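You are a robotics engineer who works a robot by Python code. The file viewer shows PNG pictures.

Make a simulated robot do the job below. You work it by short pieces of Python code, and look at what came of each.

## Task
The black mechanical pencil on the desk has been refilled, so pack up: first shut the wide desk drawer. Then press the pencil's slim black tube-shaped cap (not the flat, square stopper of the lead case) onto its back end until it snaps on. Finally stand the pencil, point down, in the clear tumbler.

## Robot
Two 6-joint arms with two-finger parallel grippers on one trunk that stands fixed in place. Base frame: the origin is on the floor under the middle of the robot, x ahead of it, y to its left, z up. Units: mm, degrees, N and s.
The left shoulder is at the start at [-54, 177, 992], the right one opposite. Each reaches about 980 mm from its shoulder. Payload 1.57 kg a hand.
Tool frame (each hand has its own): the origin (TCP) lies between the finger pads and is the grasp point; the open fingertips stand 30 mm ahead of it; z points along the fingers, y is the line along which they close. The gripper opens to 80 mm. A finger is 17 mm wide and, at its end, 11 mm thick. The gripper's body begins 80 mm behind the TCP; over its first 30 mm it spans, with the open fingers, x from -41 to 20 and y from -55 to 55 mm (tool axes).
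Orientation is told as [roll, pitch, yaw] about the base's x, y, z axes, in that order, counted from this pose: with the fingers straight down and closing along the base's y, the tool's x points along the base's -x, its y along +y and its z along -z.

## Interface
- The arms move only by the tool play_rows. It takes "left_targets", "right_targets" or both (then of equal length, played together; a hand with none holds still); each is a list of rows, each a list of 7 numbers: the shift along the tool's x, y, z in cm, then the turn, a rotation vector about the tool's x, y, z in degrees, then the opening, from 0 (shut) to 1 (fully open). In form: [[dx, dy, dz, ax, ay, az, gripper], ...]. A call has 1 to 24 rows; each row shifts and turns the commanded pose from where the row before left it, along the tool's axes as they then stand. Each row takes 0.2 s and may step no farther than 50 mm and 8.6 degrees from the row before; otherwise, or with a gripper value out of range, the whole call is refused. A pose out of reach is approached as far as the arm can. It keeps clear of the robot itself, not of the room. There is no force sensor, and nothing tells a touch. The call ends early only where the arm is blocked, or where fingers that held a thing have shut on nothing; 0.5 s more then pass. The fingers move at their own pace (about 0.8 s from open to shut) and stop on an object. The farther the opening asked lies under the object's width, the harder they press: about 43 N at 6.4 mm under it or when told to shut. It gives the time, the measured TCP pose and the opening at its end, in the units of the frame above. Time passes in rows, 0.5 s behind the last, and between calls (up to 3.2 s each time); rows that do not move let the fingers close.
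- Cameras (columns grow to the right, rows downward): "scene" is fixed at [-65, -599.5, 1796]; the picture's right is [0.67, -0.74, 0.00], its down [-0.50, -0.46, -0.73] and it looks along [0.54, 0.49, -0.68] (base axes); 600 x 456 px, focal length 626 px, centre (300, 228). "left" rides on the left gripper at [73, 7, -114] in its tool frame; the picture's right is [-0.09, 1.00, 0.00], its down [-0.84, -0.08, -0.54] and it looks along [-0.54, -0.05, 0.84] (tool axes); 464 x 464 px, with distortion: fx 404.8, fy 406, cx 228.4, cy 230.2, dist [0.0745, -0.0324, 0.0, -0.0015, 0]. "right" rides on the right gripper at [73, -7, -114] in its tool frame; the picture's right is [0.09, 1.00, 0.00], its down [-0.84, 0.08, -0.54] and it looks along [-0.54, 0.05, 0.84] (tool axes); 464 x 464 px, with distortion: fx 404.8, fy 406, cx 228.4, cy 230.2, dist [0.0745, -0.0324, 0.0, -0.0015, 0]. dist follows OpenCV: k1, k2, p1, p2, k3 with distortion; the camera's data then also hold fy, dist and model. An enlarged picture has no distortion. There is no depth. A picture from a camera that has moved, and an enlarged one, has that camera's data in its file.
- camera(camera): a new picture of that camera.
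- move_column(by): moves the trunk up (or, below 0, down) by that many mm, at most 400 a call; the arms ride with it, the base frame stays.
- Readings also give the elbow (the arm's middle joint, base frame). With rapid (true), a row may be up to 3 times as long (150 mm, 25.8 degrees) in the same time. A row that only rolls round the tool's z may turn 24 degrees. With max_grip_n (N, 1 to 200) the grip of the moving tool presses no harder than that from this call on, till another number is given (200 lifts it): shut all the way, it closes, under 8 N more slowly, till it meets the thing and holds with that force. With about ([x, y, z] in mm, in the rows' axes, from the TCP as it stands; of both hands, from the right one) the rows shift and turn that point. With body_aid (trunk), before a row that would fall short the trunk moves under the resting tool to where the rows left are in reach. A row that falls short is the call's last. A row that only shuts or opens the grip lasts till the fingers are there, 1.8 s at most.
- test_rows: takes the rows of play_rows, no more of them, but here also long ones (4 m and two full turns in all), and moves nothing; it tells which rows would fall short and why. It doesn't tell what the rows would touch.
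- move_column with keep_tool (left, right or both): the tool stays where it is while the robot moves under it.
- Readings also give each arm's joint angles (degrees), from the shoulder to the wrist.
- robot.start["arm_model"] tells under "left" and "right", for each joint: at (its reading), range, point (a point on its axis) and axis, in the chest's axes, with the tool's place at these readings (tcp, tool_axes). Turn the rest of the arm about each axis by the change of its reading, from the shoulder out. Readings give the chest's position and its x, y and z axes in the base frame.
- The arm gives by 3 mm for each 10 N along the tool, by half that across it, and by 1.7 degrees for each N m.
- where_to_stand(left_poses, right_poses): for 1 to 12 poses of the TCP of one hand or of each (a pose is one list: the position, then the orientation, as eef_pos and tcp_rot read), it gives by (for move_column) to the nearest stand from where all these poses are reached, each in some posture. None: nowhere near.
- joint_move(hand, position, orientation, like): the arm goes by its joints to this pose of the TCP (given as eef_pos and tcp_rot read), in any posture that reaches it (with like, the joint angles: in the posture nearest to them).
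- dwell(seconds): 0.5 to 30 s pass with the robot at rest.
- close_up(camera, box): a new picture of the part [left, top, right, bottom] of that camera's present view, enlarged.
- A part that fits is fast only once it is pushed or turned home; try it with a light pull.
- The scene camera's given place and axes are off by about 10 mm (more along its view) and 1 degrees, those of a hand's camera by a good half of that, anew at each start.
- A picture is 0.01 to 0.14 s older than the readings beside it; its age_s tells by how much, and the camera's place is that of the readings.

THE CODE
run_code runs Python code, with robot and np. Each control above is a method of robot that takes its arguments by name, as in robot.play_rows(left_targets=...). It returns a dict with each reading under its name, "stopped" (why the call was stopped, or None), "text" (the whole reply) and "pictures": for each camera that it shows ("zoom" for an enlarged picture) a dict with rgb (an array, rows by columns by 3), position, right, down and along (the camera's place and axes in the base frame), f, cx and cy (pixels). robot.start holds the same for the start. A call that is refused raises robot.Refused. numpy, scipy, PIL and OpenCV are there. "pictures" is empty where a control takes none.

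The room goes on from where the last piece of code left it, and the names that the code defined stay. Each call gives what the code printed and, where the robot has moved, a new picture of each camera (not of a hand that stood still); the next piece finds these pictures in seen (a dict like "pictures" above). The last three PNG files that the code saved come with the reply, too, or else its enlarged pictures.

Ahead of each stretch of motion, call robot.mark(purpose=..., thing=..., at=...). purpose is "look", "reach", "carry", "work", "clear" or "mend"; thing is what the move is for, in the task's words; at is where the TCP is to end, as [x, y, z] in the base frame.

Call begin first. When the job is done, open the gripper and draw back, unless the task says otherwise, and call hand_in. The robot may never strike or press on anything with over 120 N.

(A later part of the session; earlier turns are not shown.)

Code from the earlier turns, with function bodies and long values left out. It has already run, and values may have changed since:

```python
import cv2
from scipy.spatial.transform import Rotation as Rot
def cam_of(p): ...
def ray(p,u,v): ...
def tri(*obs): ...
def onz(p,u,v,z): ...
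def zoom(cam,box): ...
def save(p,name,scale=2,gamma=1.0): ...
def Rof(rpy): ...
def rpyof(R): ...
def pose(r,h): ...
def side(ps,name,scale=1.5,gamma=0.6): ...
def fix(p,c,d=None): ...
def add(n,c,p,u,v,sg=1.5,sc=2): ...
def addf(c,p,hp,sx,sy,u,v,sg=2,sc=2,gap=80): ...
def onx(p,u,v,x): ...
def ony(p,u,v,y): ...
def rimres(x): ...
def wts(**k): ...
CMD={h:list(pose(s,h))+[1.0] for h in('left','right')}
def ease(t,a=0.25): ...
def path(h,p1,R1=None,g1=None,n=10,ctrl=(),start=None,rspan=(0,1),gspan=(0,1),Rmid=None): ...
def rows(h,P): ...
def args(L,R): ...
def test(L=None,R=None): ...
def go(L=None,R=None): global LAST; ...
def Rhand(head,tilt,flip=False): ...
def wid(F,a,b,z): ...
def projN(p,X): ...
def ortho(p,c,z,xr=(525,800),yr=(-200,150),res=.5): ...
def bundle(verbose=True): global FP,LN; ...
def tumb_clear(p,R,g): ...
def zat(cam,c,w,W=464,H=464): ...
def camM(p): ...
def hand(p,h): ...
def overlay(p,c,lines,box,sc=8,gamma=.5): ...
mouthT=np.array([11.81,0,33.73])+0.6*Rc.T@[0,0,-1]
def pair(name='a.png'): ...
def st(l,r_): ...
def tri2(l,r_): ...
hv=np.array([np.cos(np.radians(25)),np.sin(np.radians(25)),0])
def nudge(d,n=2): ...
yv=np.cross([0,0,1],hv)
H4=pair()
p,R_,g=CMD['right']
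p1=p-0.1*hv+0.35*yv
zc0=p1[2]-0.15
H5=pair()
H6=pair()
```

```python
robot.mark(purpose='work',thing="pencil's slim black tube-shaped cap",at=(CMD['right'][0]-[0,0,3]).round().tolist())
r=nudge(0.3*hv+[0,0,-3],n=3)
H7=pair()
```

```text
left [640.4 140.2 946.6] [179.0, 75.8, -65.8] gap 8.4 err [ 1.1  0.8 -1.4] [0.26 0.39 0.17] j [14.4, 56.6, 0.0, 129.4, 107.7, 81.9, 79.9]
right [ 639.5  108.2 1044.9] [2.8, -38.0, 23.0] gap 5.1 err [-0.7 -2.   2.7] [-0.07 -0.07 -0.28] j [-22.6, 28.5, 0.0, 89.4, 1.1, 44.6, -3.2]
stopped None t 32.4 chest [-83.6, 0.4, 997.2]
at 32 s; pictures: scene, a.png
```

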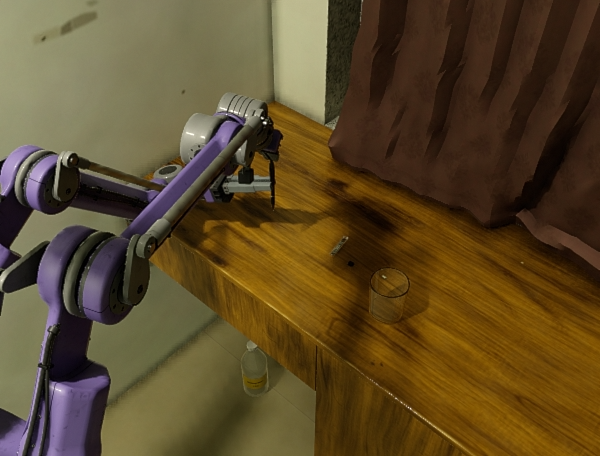

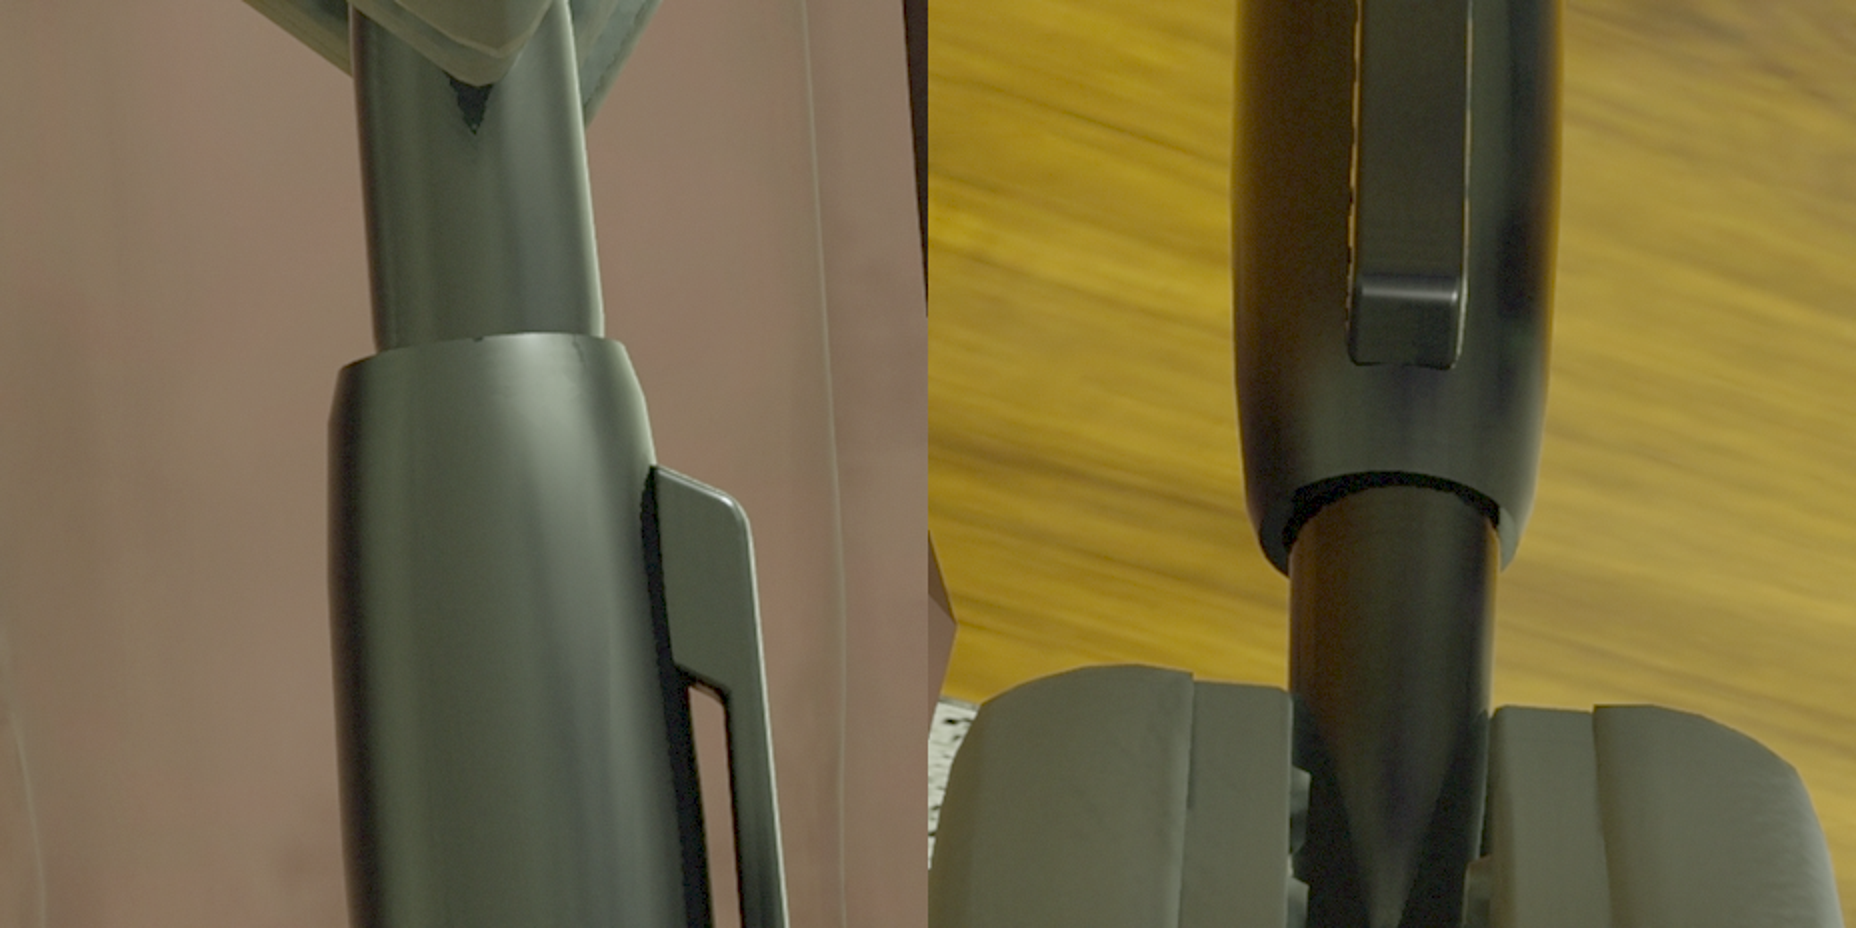

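```python
robot.mark(purpose='work',thing="pencil's slim black tube-shaped cap",at=(CMD['right'][0]-[0,0,4]).round().tolist())
r=nudge(1.1*hv+0.5*yv+[0,0,-4],n=3)
H8=pair()
```

```text
left [638.8 141.2 945. ] [178.8, 76.0, -65.9] gap 8.4 err [-0.5  1.8 -3. ] [0.42 0.52 0.26] j [14.5, 56.7, 0.0, 129.5, 107.5, 81.9, 80.0]
right [ 639.7  108.5 1042.5] [2.8, -38.1, 23.0] gap 5.5 err [-1.3 -2.6  4.3] [-0.03 -0.16 -0.28] j [-22.6, 28.5, 0.0, 89.7, 1.1, 44.5, -3.2]
stopped None t 33.1 chest [-83.6, 0.4, 997.2]
at 33 s; pictures: scene, a.png
```

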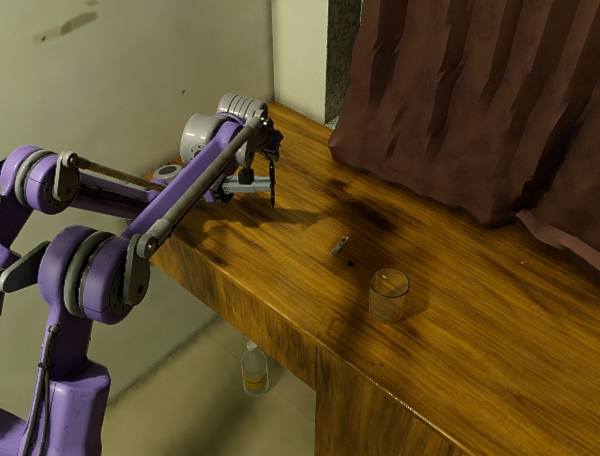

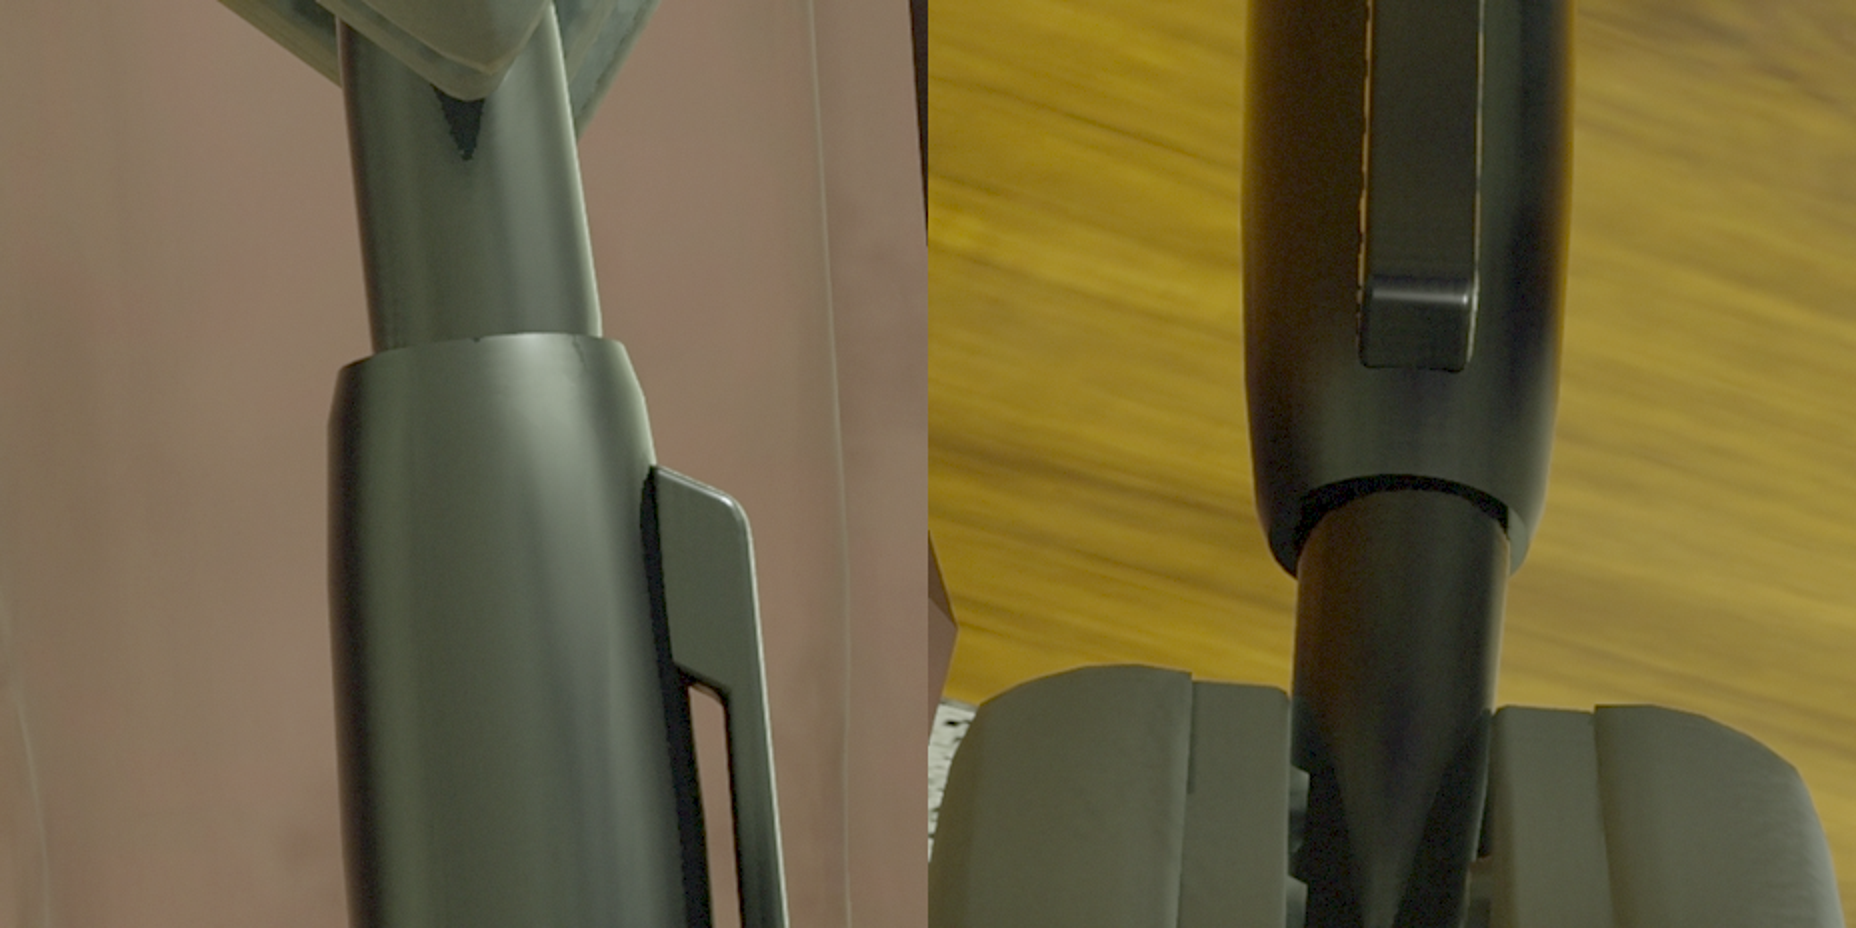

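```python
H8b=pair('b.png')
print(zc0-CMD['right'][0][2])
r=nudge(-0.7*hv-0.3*yv+[0,0,7.6],n=3)
H9=pair()
```

```text
12.849999999999909
left [639.4 140.7 948.8] [178.4, 75.5, -66.4] gap 8.4 err [0.1 1.3 0.8] [-0.07  0.41  0.15] j [14.4, 56.6, 0.0, 129.4, 108.1, 81.8, 80.0]
right [ 641.   110.4 1047. ] [2.8, -37.7, 23.1] gap 5.5 err [ 0.5 -0.2  1.2] [-0.19  0.21 -0.18] j [-22.6, 28.8, 0.0, 88.7, 1.0, 44.9, -3.1]
stopped None t 34.0 chest [-83.6, 0.4, 997.3]
at 34 s; pictures: scene, right, left, b.png, a.png
```

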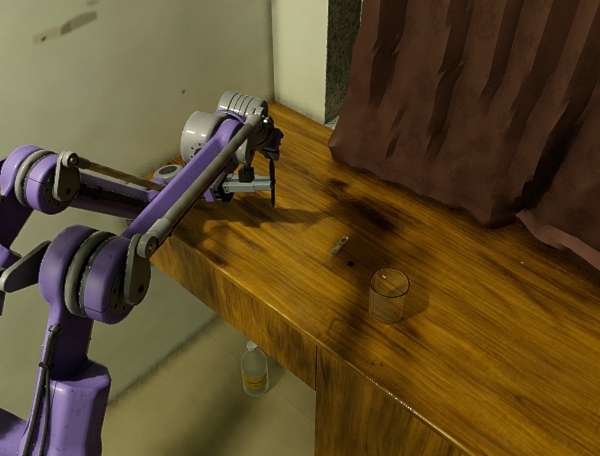

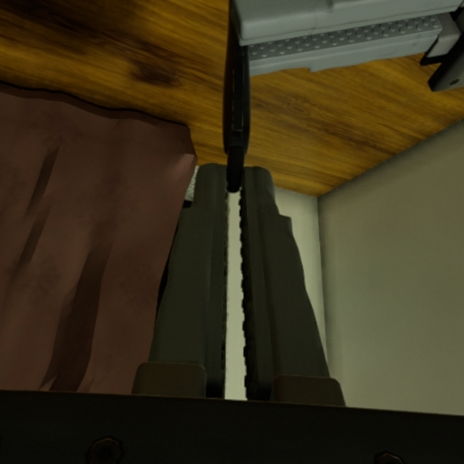

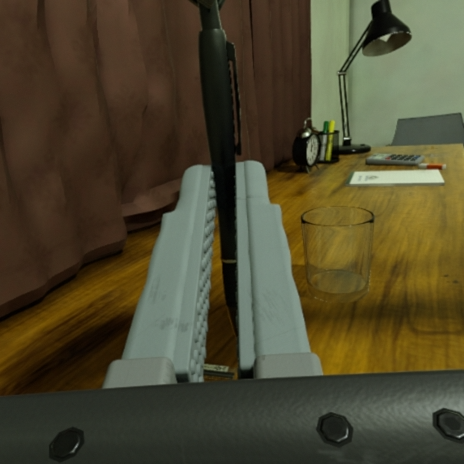

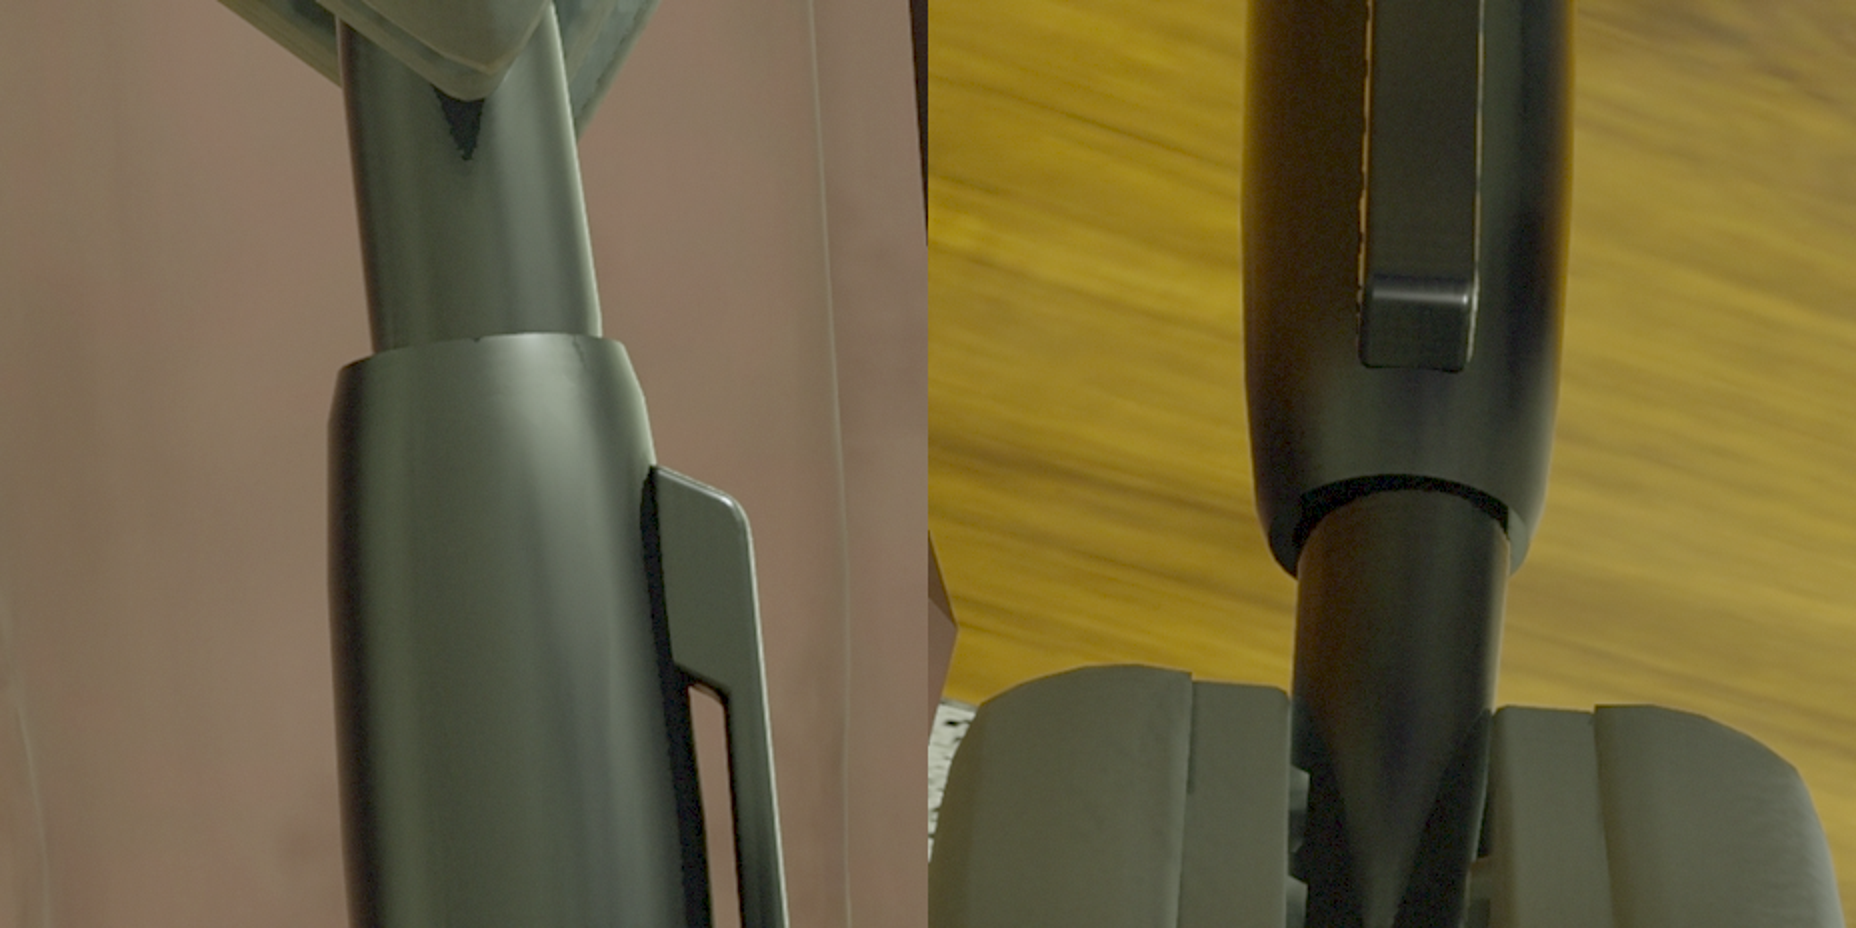

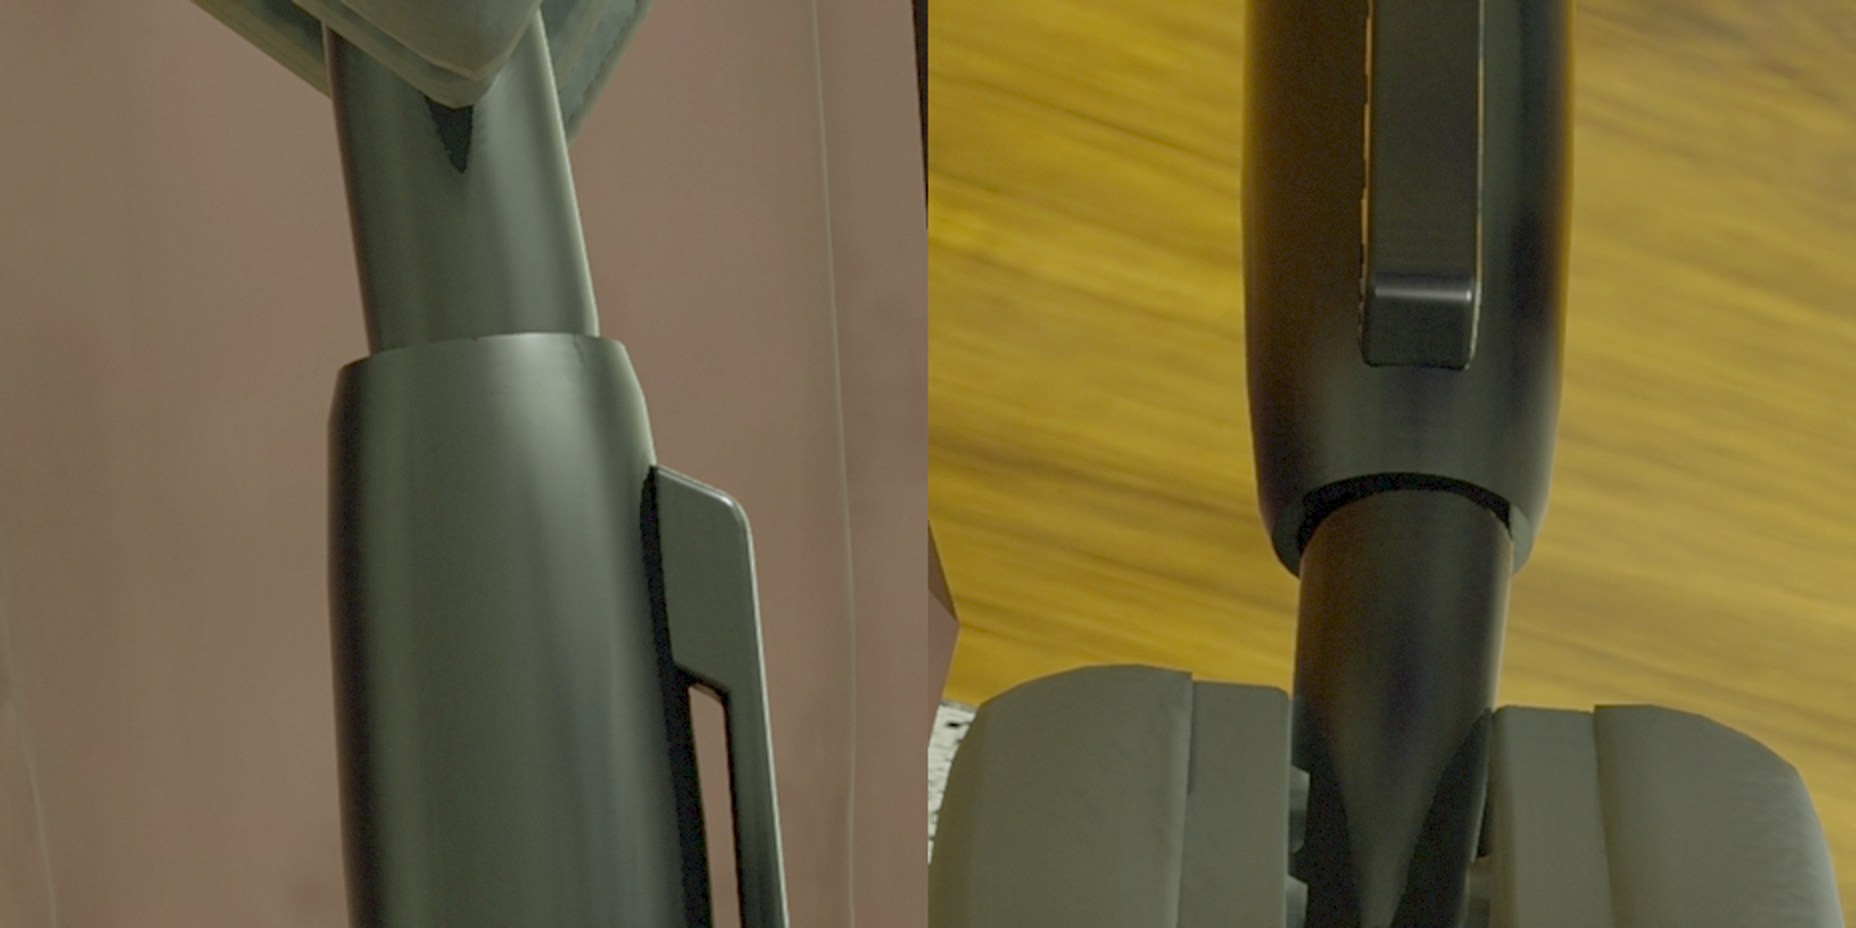

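```python
robot.mark(purpose='work',thing="pencil's slim black tube-shaped cap",at=(CMD['right'][0]+[0,0,1.6]).round().tolist())
r=nudge(-0.6*hv+0.4*yv+[0,0,1.6],n=2)
H10=pair()
```

```text
left [639.  140.7 948.9] [178.9, 75.3, -66.0] gap 8.4 err [-0.3  1.3  0.9] [-0.21  0.21  0.06] j [14.4, 56.6, 0.0, 129.5, 108.2, 81.9, 79.8]
right [ 639.9  110.5 1045.8] [2.5, -37.8, 23.1] gap 5.5 err [ 0.1 -0.2 -1.6] [-0.37  0.02 -0.36] j [-22.7, 28.7, 0.0, 88.8, 0.8, 44.9, -3.0]
stopped None t 34.4 chest [-83.7, 0.4, 997.2]
at 34 s; pictures: scene, a.png
```

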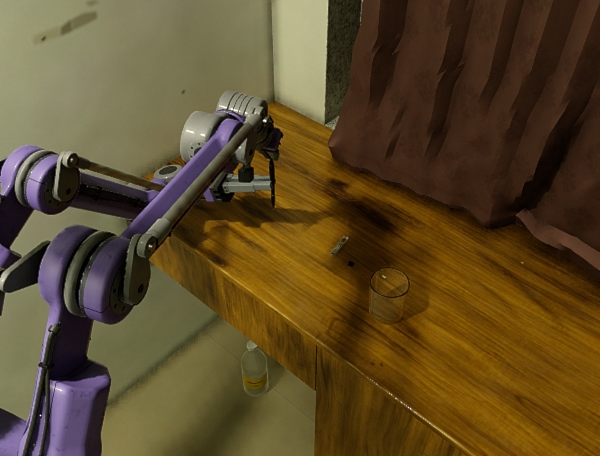

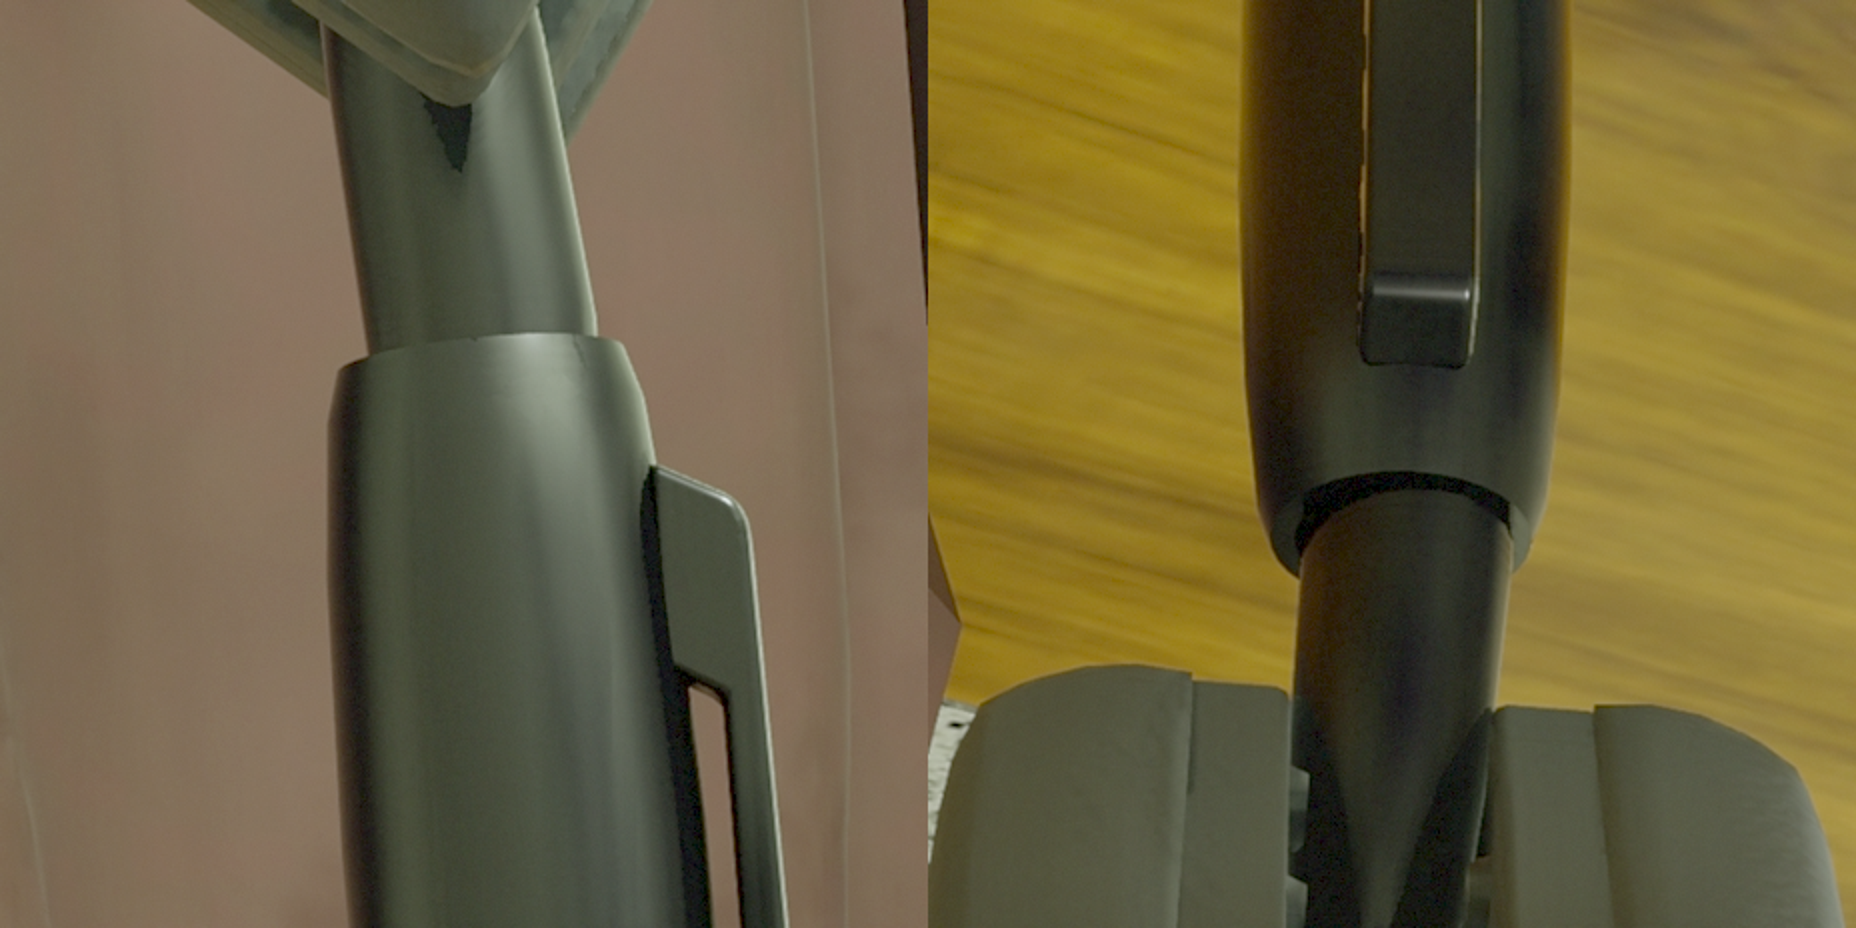

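```python
H10=pair()
S5=zat('scene',[272,170],76,600,456);save(S5,'b.png',2,.5)
print(robot.test_rows(right_targets=[[0,0,0,0,0,0,0]])['text'])
print([ (np.array(H[0]['position']).round(1),np.array(H[1]['position']).round(1)) for H in (H5,H6,H7,H8,H9,H10)])
# background shift in the left camera tells how the left hand was really moved
def bg(H,i,box): 
    a=H[i]['rgb'].astype(np.float32).mean(2)[box[1]:box[3],box[0]:box[2]];return a
for n,H in zip(range(4,11),(H4,H5,H6,H7,H8,H9,H10)):
    a=bg(H5,1,[0,0,130,330]);b=bg(H,1,[0,0,130,330]);w=cv2.createHanningWindow(a.shape[::-1],cv2.CV_32F)
    print(n,np.round(cv2.phaseCorrelate(cv2.GaussianBlur(a,(0,0),1),cv2.GaussianBlur(b,(0,0),1),w)[0],1))
```

```text
every row is in reach
[(array([579., 255., 988.]), array([ 529.1,   48.1, 1094.7])), (array([579.2, 255. , 989.4]), array([ 526.4,   48.4, 1091.5])), (array([580.7, 254.4, 989.1]), array([ 526.9,   48.7, 1088.7])), (array([578.3, 254.8, 989. ]), array([ 527. ,   48.4, 1088.5])), (array([579.5, 255.6, 989.7]), array([ 529.4,   49.3, 1092.5])), (array([579.2, 256.6, 989.9]), array([ 527.1,   49.6, 1092.3]))]
4 [ 2.7 -5. ]
5 [ 0.5 -0. ]
6 [0.5 9.3]
7 [0.3 6.2]
8 [0.5 7.1]
9 [0.8 6.6]
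10 [2.3 6.9]
at 34 s; pictures: scene, a.png, b.png
```

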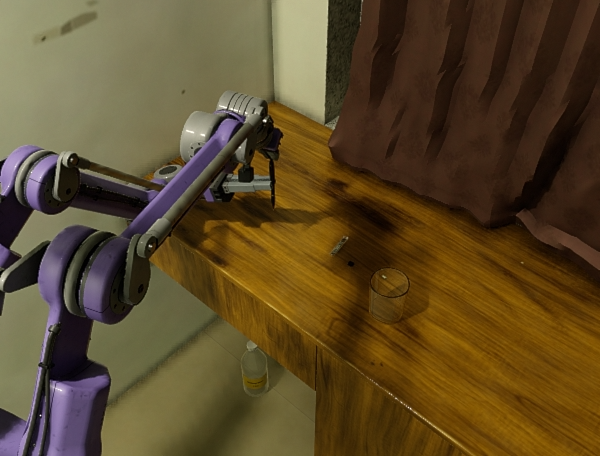

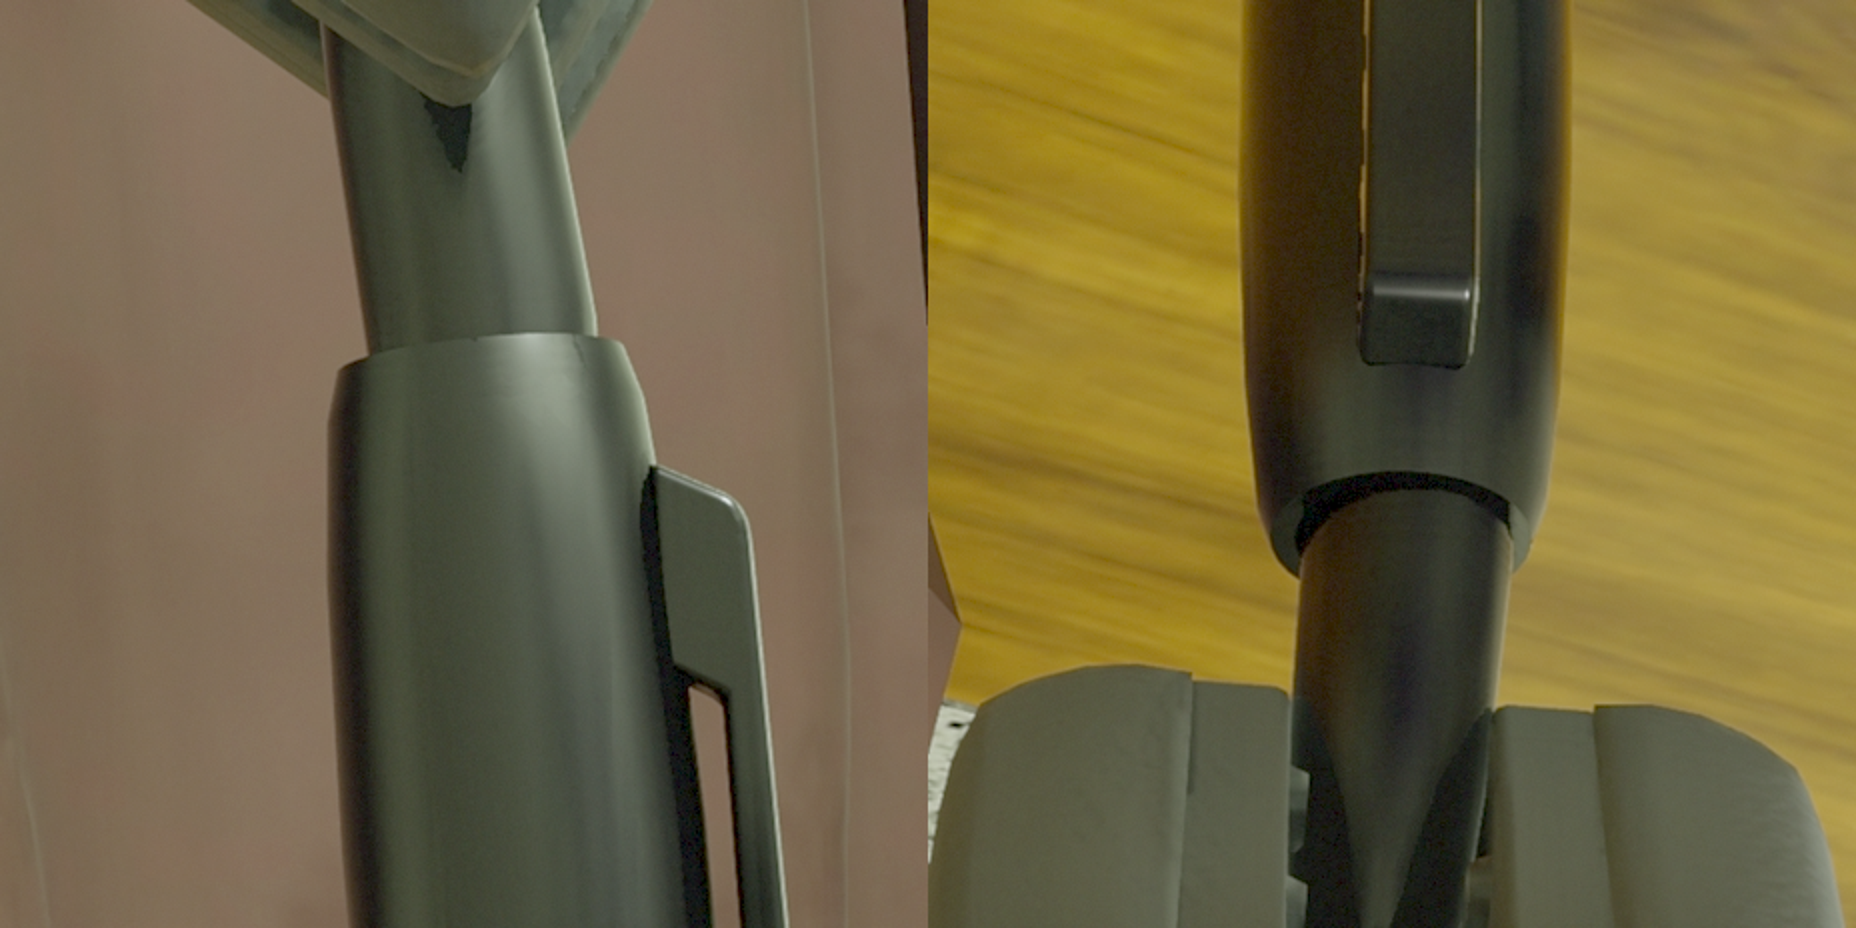

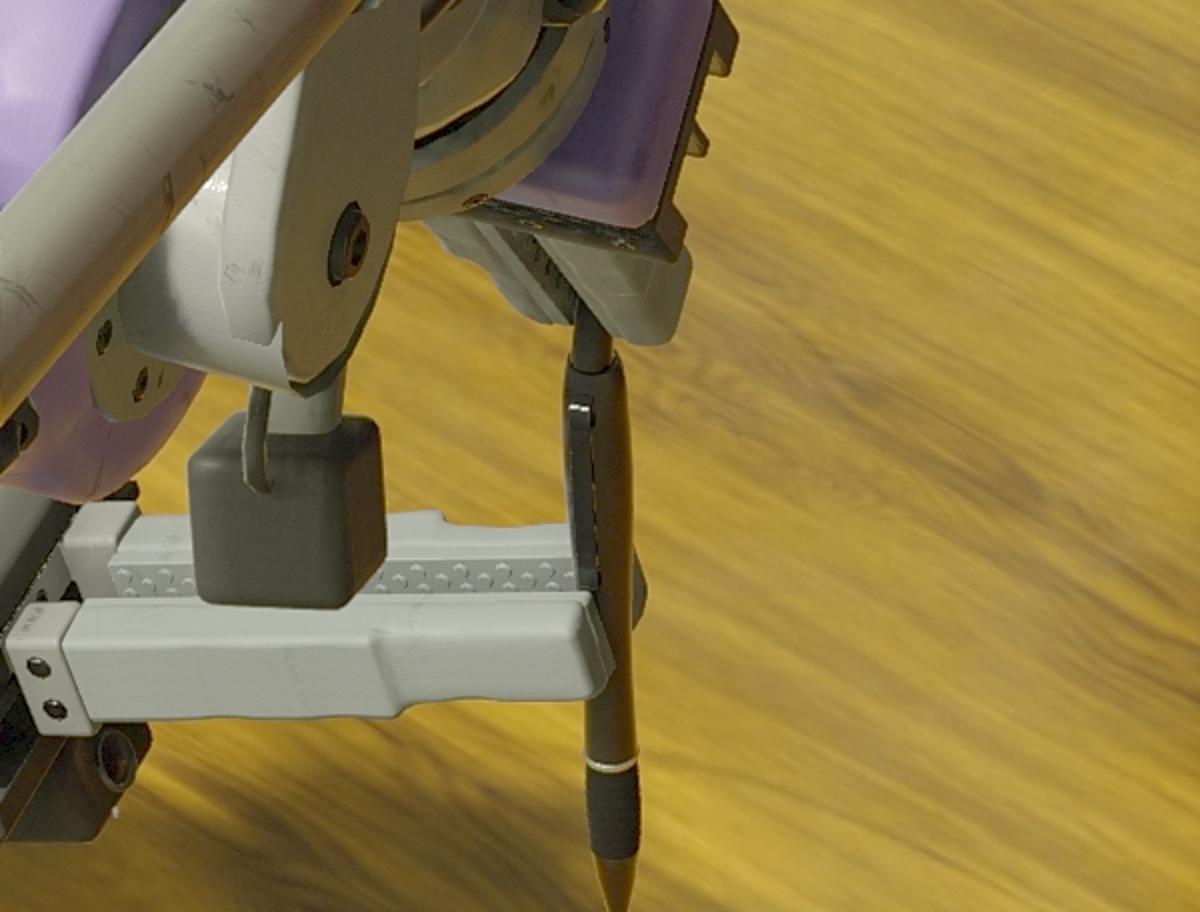

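```python
p,R_,g=CMD['right']
pivT=mouthT+R_.T@[0,0,0.5]
piv=p+R_@pivT
R3=Rot.from_rotvec(-3.7*yv-3.9*hv,degrees=True).as_matrix()@R_
p3=piv+0.3*hv+[0,0,-1.0]-R3@pivT
robot.mark(purpose='work',thing="pencil's slim black tube-shaped cap",at=p3.round().tolist())
r=go(None,path('right',p3,R3,0,n=4))
H11=pair()
```

```text
left [639.1 140.5 948.5] [179.1, 75.3, -65.9] gap 8.4 err [-0.2  1.1  0.5] [-0.19  0.17 -0.03] j [14.4, 56.6, 0.0, 129.4, 108.1, 81.9, 79.8]
right [ 637.5  109.4 1044.7] [-2.1, -41.7, 26.5] gap 5.5 err [ 0.4 -2.6 -0.9] [ 0.04 -0.    0.08] j [-23.8, 26.4, 0.0, 92.4, -4.0, 40.8, -1.4]
stopped None t 35.5 chest [-83.6, 0.4, 997.3]
at 36 s; pictures: scene, right, a.png
```

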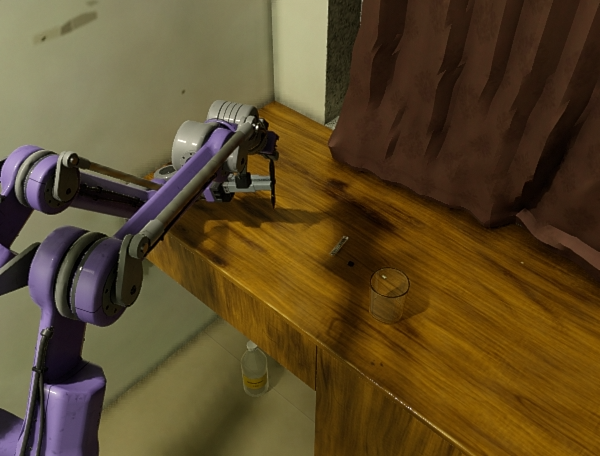

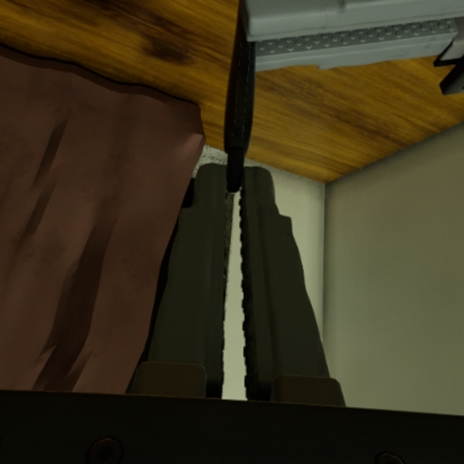

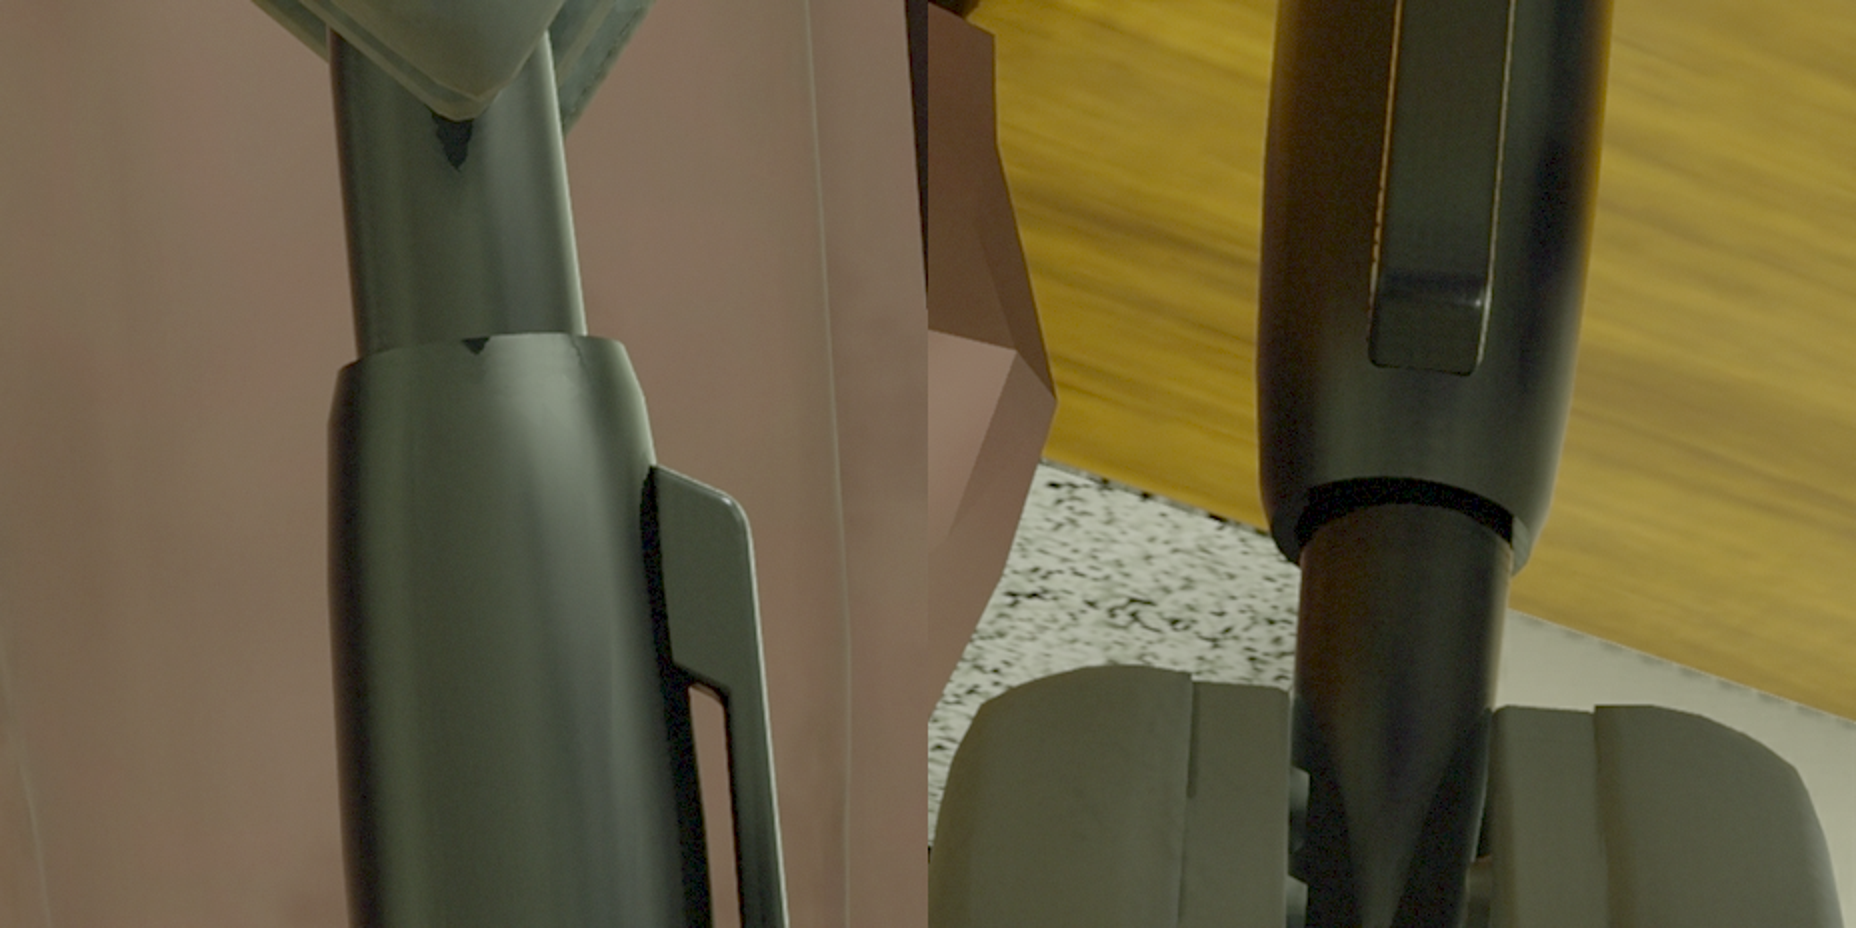

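```python
r=nudge(-0.3*hv+[0,0,1.8],n=2)
H12=pair()
```

```text
left [639.  140.8 949. ] [179.3, 75.2, -65.7] gap 8.4 err [-0.3  1.4  1. ] [-0.26  0.08 -0.02] j [14.4, 56.7, 0.0, 129.5, 108.3, 82.0, 79.8]
right [ 637.7  111.1 1046.7] [-2.1, -41.6, 26.5] gap 5.5 err [ 0.8 -0.7 -0.7] [-0.    0.09  0.08] j [-23.8, 26.4, 0.0, 92.2, -4.2, 40.9, -1.2]
stopped None t 36.1 chest [-83.6, 0.4, 997.3]
at 36 s; pictures: scene, a.png
```

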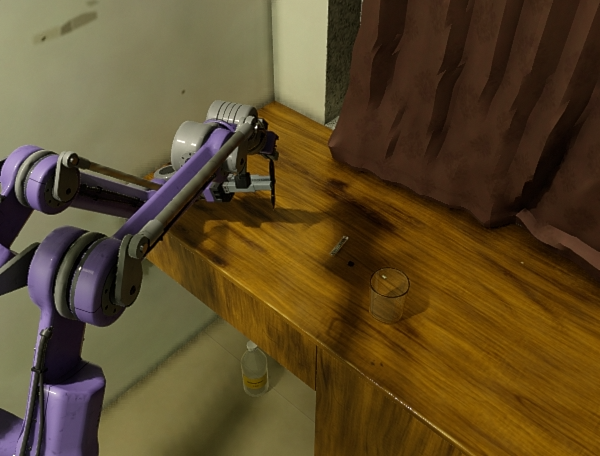

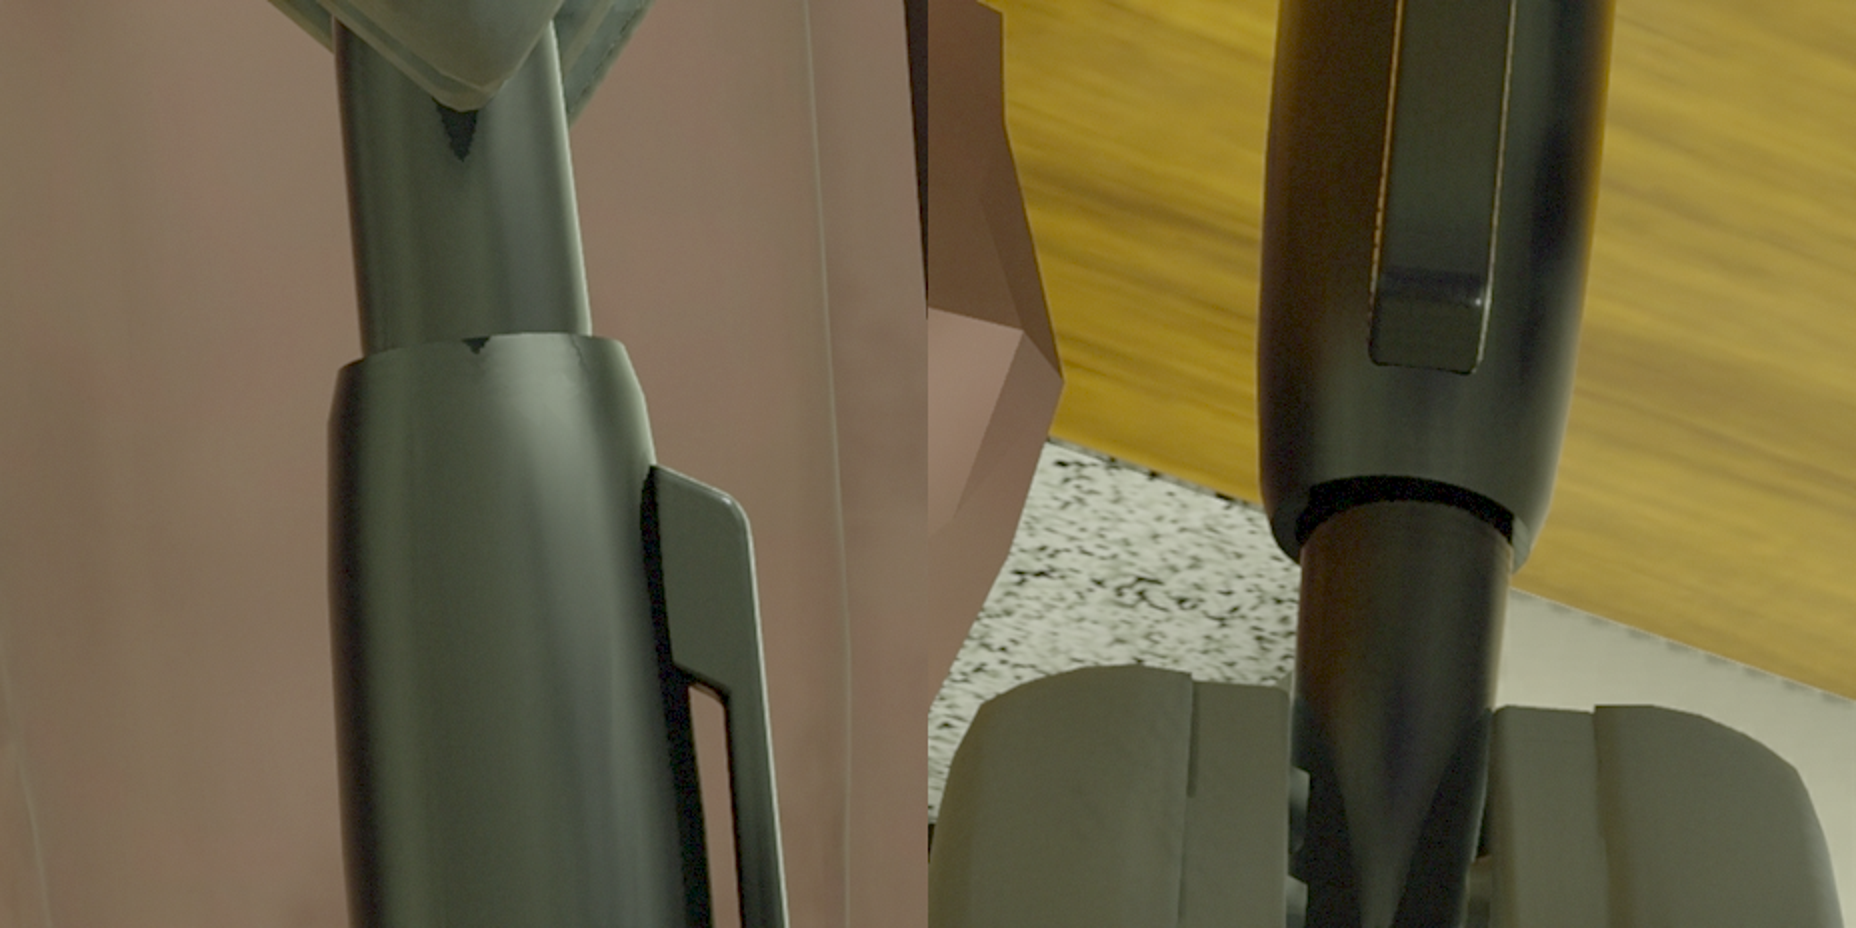

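```python
H12=pair('b.png')
robot.mark(purpose='work',thing="pencil's slim black tube-shaped cap",at=(CMD['right'][0]-[0,0,7]).round().tolist())
r=nudge(0.2*hv+0.3*yv+[0,0,-7],n=4)
H13=pair()
```

```text
left [638.3 141.  946.3] [179.5, 75.6, -65.5] gap 8.4 err [-1.   1.6 -1.7] [ 0.13  0.2  -0.02] j [14.4, 56.7, 0.0, 129.5, 108.0, 82.0, 79.8]
right [ 637.2  110.8 1041.4] [-2.3, -41.9, 26.6] gap 5.5 err [ 0.3 -1.4  1. ] [-0.   -0.25  0.05] j [-23.8, 26.3, 0.0, 93.1, -4.2, 40.6, -1.2]
stopped None t 37.1 chest [-83.6, 0.4, 997.2]
at 37 s; pictures: scene, right, b.png, a.png
```

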